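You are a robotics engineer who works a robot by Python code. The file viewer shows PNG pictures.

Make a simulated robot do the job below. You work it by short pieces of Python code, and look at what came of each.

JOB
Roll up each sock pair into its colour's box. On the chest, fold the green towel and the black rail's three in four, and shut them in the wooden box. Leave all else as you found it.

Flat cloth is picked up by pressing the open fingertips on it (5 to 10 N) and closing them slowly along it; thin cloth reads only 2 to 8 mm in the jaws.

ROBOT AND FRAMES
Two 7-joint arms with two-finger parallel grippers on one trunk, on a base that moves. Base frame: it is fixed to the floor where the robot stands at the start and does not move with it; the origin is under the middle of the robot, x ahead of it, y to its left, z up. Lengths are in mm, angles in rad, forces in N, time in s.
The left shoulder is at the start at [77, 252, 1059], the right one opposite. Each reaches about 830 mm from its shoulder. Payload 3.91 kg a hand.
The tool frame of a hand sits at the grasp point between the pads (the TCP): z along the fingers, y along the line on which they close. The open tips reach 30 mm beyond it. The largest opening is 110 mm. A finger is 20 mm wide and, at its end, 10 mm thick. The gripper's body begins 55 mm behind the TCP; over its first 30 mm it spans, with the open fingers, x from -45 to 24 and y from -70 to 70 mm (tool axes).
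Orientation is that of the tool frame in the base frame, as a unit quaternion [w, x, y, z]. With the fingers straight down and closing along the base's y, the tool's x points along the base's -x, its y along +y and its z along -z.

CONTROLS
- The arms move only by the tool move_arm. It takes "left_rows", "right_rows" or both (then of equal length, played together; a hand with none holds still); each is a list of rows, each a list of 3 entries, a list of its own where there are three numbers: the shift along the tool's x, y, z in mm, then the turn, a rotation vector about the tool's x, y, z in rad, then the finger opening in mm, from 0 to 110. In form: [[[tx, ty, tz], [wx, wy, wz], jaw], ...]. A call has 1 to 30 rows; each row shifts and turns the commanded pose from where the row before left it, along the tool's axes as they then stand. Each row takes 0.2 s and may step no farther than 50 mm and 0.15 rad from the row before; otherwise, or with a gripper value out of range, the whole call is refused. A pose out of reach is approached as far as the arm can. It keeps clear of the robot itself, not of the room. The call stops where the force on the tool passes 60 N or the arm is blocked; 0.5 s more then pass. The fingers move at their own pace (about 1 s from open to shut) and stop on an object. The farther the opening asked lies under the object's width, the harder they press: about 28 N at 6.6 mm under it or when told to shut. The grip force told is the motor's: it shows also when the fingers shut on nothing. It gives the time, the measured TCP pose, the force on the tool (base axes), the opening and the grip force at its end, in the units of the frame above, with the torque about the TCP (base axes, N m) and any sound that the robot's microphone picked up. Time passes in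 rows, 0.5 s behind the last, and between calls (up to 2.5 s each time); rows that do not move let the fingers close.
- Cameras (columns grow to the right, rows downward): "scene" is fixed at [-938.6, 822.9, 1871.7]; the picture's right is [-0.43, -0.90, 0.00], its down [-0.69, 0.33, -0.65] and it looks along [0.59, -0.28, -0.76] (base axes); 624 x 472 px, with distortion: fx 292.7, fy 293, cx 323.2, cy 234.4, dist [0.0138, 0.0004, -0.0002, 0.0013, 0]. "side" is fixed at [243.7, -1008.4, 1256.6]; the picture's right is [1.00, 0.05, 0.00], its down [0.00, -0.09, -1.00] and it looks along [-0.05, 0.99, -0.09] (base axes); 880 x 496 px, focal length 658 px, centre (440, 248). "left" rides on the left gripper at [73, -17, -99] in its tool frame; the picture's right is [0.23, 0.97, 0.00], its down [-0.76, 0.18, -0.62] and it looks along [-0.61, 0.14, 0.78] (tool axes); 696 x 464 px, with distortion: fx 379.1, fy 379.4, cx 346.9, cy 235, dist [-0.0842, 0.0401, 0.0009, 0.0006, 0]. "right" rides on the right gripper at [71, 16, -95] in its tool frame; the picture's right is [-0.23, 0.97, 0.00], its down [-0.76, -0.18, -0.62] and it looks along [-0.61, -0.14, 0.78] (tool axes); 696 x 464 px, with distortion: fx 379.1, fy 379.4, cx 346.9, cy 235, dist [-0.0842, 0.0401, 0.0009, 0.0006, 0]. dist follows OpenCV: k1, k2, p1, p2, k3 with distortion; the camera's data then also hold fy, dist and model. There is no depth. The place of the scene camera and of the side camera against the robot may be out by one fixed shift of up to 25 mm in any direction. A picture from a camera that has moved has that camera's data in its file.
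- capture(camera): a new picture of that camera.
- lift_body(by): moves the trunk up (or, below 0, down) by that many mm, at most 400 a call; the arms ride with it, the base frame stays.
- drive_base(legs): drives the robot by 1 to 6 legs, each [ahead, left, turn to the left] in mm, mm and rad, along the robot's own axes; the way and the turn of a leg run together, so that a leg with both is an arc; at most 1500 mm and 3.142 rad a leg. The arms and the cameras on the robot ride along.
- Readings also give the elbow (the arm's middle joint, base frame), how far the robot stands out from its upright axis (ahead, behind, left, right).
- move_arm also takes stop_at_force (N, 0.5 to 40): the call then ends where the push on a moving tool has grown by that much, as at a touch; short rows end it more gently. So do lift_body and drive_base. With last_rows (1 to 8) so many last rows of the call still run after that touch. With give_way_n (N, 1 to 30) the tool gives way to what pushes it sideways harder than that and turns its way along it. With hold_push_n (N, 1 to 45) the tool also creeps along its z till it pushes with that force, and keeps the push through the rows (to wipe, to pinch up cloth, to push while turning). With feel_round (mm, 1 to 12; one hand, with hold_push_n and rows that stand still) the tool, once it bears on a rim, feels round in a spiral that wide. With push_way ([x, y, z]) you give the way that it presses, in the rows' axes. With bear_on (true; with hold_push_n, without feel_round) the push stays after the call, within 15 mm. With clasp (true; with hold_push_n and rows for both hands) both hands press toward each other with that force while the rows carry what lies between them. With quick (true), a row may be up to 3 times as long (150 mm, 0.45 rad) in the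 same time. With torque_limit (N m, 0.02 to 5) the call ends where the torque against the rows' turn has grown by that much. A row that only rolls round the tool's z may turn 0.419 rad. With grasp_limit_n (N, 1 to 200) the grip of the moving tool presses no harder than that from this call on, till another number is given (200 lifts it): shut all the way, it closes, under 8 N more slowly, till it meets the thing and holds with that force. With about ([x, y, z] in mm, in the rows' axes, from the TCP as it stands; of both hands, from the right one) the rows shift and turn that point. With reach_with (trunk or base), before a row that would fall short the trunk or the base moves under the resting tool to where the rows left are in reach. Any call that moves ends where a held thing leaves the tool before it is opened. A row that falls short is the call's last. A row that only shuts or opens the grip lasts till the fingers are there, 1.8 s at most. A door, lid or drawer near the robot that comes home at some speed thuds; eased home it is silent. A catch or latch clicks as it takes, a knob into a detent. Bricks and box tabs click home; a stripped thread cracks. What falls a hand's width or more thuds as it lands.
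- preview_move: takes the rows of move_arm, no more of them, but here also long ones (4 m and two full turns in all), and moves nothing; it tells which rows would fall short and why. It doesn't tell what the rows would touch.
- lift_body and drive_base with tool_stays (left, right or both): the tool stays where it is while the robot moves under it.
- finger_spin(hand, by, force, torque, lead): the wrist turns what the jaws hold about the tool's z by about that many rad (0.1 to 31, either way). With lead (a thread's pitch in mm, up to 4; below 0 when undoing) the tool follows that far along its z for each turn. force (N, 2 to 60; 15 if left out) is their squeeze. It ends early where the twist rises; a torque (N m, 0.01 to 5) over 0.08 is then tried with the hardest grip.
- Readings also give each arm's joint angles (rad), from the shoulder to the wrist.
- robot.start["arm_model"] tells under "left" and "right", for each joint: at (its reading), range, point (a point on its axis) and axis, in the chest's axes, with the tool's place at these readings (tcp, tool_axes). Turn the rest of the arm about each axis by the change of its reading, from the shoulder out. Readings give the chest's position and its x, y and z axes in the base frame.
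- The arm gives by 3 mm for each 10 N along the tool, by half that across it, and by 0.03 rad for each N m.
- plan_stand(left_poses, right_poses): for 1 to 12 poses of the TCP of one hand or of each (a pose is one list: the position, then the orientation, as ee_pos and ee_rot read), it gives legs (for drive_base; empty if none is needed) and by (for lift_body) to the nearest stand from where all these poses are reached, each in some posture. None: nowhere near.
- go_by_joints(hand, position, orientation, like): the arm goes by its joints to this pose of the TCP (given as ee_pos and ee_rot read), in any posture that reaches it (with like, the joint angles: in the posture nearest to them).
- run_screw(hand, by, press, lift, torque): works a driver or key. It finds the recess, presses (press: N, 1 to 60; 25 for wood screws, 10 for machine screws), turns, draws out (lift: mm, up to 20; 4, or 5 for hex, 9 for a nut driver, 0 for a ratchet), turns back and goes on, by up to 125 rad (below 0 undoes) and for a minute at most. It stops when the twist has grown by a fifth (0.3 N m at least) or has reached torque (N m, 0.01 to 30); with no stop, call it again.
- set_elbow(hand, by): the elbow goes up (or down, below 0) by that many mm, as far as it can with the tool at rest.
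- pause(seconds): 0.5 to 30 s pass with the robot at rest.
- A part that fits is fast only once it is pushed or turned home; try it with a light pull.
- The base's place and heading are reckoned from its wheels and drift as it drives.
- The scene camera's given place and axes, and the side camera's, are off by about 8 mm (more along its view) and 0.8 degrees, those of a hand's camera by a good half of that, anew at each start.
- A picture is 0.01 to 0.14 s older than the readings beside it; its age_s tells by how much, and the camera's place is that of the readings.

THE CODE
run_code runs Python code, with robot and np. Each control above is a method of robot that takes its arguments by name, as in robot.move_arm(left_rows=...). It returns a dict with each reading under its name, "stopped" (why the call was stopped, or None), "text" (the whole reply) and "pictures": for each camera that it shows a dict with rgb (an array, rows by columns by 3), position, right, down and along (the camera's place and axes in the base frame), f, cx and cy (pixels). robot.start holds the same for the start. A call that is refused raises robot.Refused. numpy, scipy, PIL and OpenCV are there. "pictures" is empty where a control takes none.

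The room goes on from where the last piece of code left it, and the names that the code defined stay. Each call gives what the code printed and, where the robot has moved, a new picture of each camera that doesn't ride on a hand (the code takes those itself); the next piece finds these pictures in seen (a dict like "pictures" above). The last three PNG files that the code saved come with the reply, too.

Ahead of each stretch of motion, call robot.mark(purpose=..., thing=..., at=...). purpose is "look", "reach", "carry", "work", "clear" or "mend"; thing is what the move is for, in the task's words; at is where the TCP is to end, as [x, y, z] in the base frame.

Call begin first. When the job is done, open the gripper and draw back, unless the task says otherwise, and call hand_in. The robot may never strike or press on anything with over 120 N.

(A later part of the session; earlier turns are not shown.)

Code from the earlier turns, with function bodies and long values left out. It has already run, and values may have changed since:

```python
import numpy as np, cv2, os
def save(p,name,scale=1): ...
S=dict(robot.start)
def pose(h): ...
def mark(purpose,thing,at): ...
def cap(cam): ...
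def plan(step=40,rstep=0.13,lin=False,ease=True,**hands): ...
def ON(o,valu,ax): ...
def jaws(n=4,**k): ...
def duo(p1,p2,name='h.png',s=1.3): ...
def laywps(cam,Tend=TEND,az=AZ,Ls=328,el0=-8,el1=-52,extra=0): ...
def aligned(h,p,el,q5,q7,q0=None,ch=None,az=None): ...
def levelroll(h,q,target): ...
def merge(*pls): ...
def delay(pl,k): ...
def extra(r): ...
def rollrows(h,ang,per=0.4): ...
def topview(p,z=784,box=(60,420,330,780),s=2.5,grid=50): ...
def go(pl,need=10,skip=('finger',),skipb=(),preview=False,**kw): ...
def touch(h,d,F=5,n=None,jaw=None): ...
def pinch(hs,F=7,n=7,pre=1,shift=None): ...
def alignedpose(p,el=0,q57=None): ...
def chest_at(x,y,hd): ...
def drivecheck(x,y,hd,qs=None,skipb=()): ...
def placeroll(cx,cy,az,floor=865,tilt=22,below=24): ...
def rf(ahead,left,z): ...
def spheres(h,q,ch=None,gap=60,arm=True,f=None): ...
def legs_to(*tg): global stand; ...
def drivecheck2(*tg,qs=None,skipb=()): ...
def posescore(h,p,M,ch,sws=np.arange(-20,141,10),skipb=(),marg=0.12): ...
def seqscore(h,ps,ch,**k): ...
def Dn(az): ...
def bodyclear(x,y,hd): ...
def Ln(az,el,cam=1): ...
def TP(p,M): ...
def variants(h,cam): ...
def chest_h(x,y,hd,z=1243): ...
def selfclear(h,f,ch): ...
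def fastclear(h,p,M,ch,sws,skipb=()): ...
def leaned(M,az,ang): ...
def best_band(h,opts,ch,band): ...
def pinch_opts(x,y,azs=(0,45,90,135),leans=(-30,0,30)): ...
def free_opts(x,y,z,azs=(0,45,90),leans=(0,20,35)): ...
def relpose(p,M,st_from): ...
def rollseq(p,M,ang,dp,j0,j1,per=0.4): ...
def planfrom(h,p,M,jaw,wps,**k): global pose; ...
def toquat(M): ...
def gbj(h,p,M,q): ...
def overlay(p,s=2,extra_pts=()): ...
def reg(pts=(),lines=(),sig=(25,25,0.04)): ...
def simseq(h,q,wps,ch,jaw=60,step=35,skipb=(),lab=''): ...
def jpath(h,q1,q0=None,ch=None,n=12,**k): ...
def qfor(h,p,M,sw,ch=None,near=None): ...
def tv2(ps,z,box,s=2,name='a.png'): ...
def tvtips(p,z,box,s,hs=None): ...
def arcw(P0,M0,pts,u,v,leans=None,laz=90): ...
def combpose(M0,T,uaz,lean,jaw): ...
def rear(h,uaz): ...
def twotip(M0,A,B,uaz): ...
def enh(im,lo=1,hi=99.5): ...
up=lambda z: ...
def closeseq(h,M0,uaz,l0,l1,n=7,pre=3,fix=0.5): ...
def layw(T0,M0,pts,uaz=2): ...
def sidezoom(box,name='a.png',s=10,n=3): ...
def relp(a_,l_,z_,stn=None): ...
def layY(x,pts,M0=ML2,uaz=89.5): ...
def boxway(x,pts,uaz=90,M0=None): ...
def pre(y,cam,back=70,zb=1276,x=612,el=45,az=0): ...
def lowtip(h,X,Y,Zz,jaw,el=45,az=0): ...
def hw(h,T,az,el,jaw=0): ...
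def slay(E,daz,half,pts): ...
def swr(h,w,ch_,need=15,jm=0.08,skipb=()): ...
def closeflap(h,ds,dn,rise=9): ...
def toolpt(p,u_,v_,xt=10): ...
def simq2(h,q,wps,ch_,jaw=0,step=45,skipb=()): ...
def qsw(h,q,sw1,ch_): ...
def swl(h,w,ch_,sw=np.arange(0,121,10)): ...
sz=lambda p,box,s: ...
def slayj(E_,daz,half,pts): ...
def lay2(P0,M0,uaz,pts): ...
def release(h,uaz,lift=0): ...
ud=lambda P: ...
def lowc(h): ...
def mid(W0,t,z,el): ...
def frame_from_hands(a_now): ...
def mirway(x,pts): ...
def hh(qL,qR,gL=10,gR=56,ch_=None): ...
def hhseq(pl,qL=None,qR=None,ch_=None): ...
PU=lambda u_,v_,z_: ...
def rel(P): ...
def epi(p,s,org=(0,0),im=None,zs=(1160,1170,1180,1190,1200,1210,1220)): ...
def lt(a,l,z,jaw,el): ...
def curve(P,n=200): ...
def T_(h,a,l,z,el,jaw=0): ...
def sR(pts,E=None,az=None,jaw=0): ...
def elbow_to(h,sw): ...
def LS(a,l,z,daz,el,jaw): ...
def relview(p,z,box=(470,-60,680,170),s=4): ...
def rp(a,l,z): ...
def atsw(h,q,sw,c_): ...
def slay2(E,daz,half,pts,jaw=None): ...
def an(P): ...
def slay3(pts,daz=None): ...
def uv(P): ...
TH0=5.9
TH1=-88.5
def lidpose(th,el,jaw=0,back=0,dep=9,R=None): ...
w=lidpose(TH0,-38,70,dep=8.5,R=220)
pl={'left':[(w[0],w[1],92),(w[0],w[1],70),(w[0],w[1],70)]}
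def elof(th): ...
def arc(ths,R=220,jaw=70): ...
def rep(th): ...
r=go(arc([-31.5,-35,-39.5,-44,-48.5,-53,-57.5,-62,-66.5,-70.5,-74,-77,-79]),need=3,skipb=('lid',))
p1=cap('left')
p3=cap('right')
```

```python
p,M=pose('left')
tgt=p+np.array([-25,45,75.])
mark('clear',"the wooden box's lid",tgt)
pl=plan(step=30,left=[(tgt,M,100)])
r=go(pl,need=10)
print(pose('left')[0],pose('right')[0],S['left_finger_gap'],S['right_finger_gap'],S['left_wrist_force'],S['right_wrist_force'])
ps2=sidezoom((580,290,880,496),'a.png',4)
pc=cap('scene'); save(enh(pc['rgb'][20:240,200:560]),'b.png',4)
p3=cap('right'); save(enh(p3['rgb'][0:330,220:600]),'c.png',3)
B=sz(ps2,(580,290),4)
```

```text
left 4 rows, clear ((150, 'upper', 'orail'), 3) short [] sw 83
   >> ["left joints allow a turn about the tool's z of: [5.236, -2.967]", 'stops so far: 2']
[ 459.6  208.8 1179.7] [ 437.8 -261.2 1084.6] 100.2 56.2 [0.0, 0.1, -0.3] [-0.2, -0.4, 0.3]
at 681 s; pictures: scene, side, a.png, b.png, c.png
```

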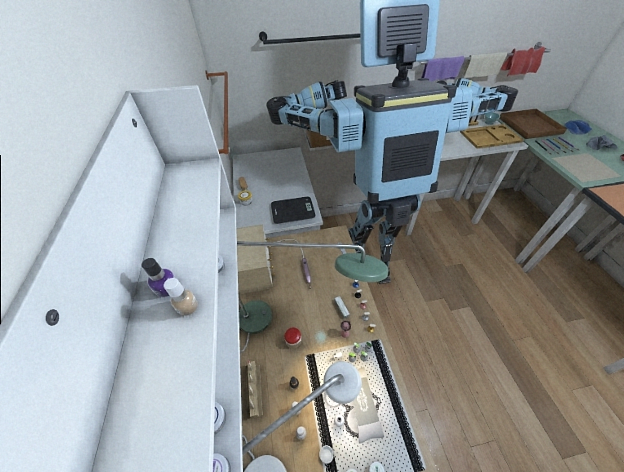

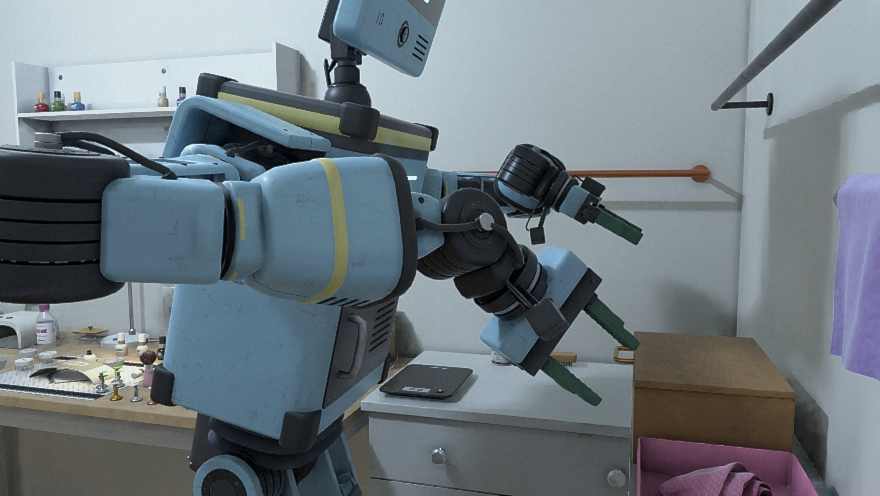

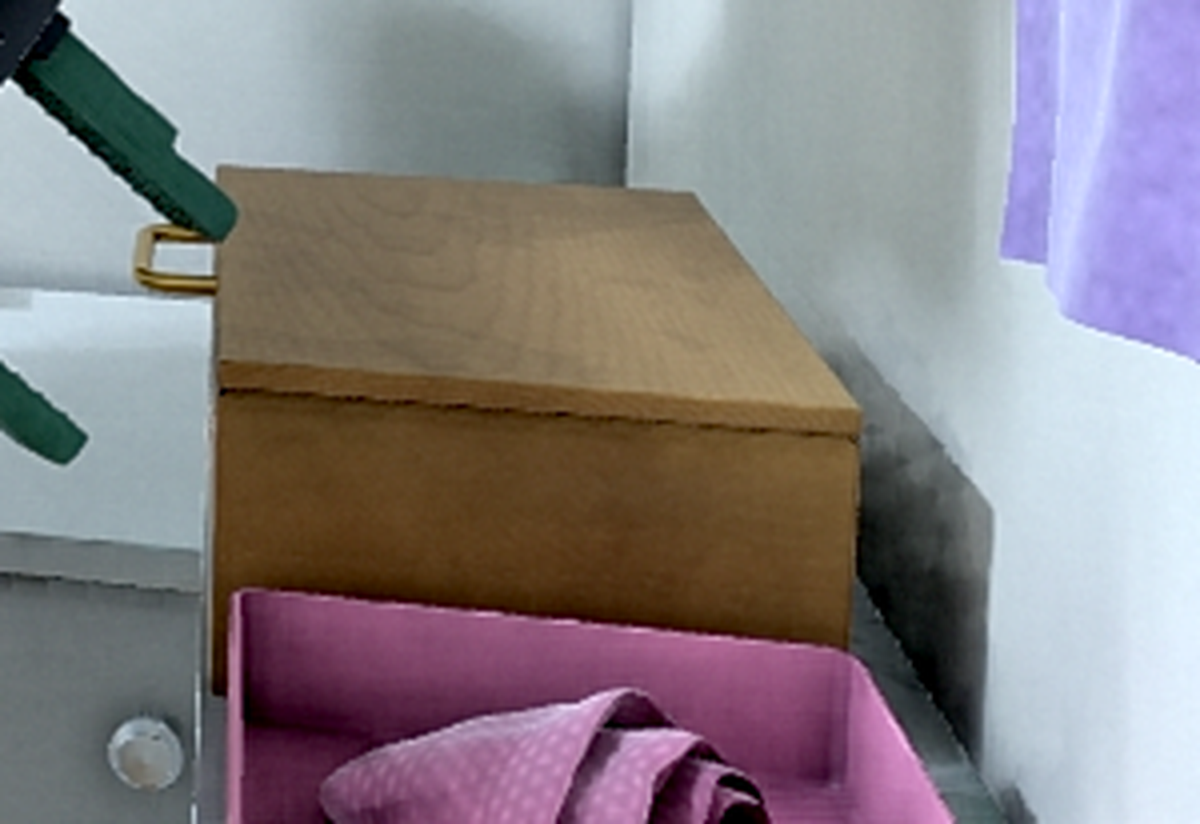

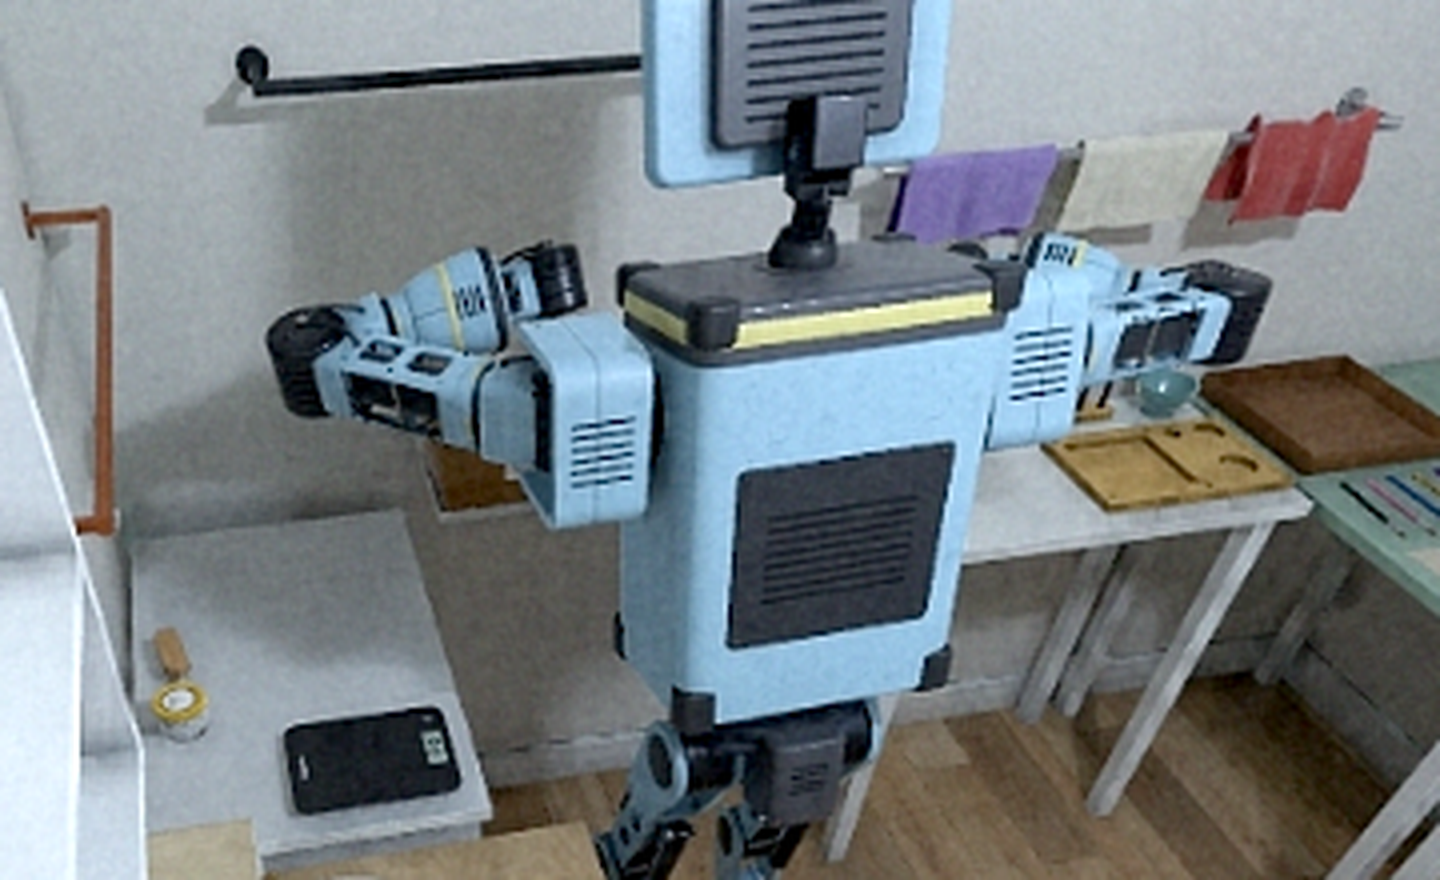

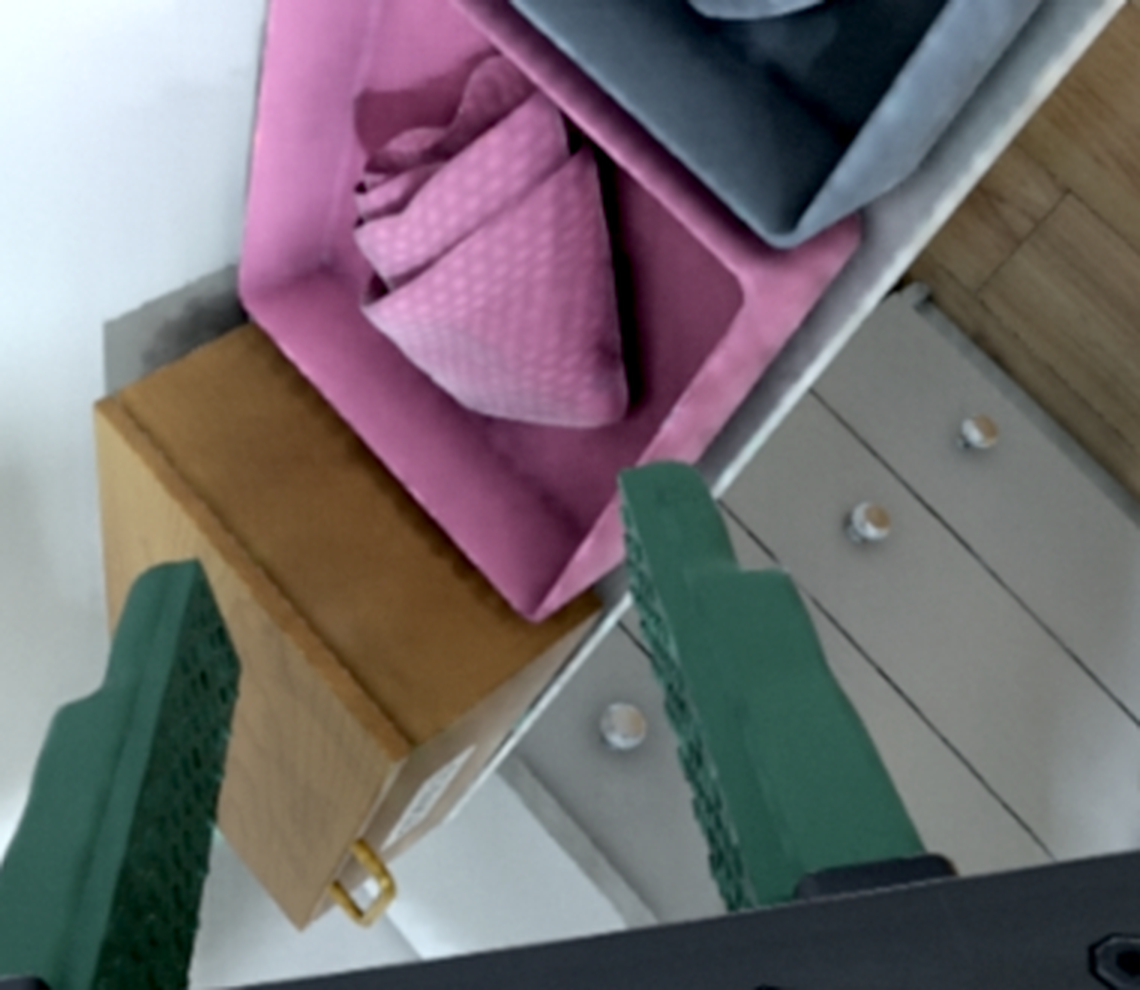

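```python
B=sz(ps2,(580,290),4)
for a,y in (((221,390),9),((858,436),9),((221,361),9),((860,409),9),((218,167),318),((694,193),318)): print(a,ON(B(*a),y,1))
B0=sz(ps2,(600,170),4)
print('before the slip',ON(B0(150,875),9,1),ON(B0(792,918),9,1))
```

```text
(221, 390) [485.3   9.  968.6]
(858, 436) [683.8   9.  970.1]
(221, 361) [485.    9.  978.8]
(860, 409) [684.    9.  979.1]
(218, 167) [484.6 318.  979.2]
(694, 193) [684.1 318.  979.6]
before the slip [488.3   9.  967. ] [687.9   9.  969.8]
at 681 s; pictures: none, as the robot has not moved
```

Request:
hand_in()

```text
Handed in.
```

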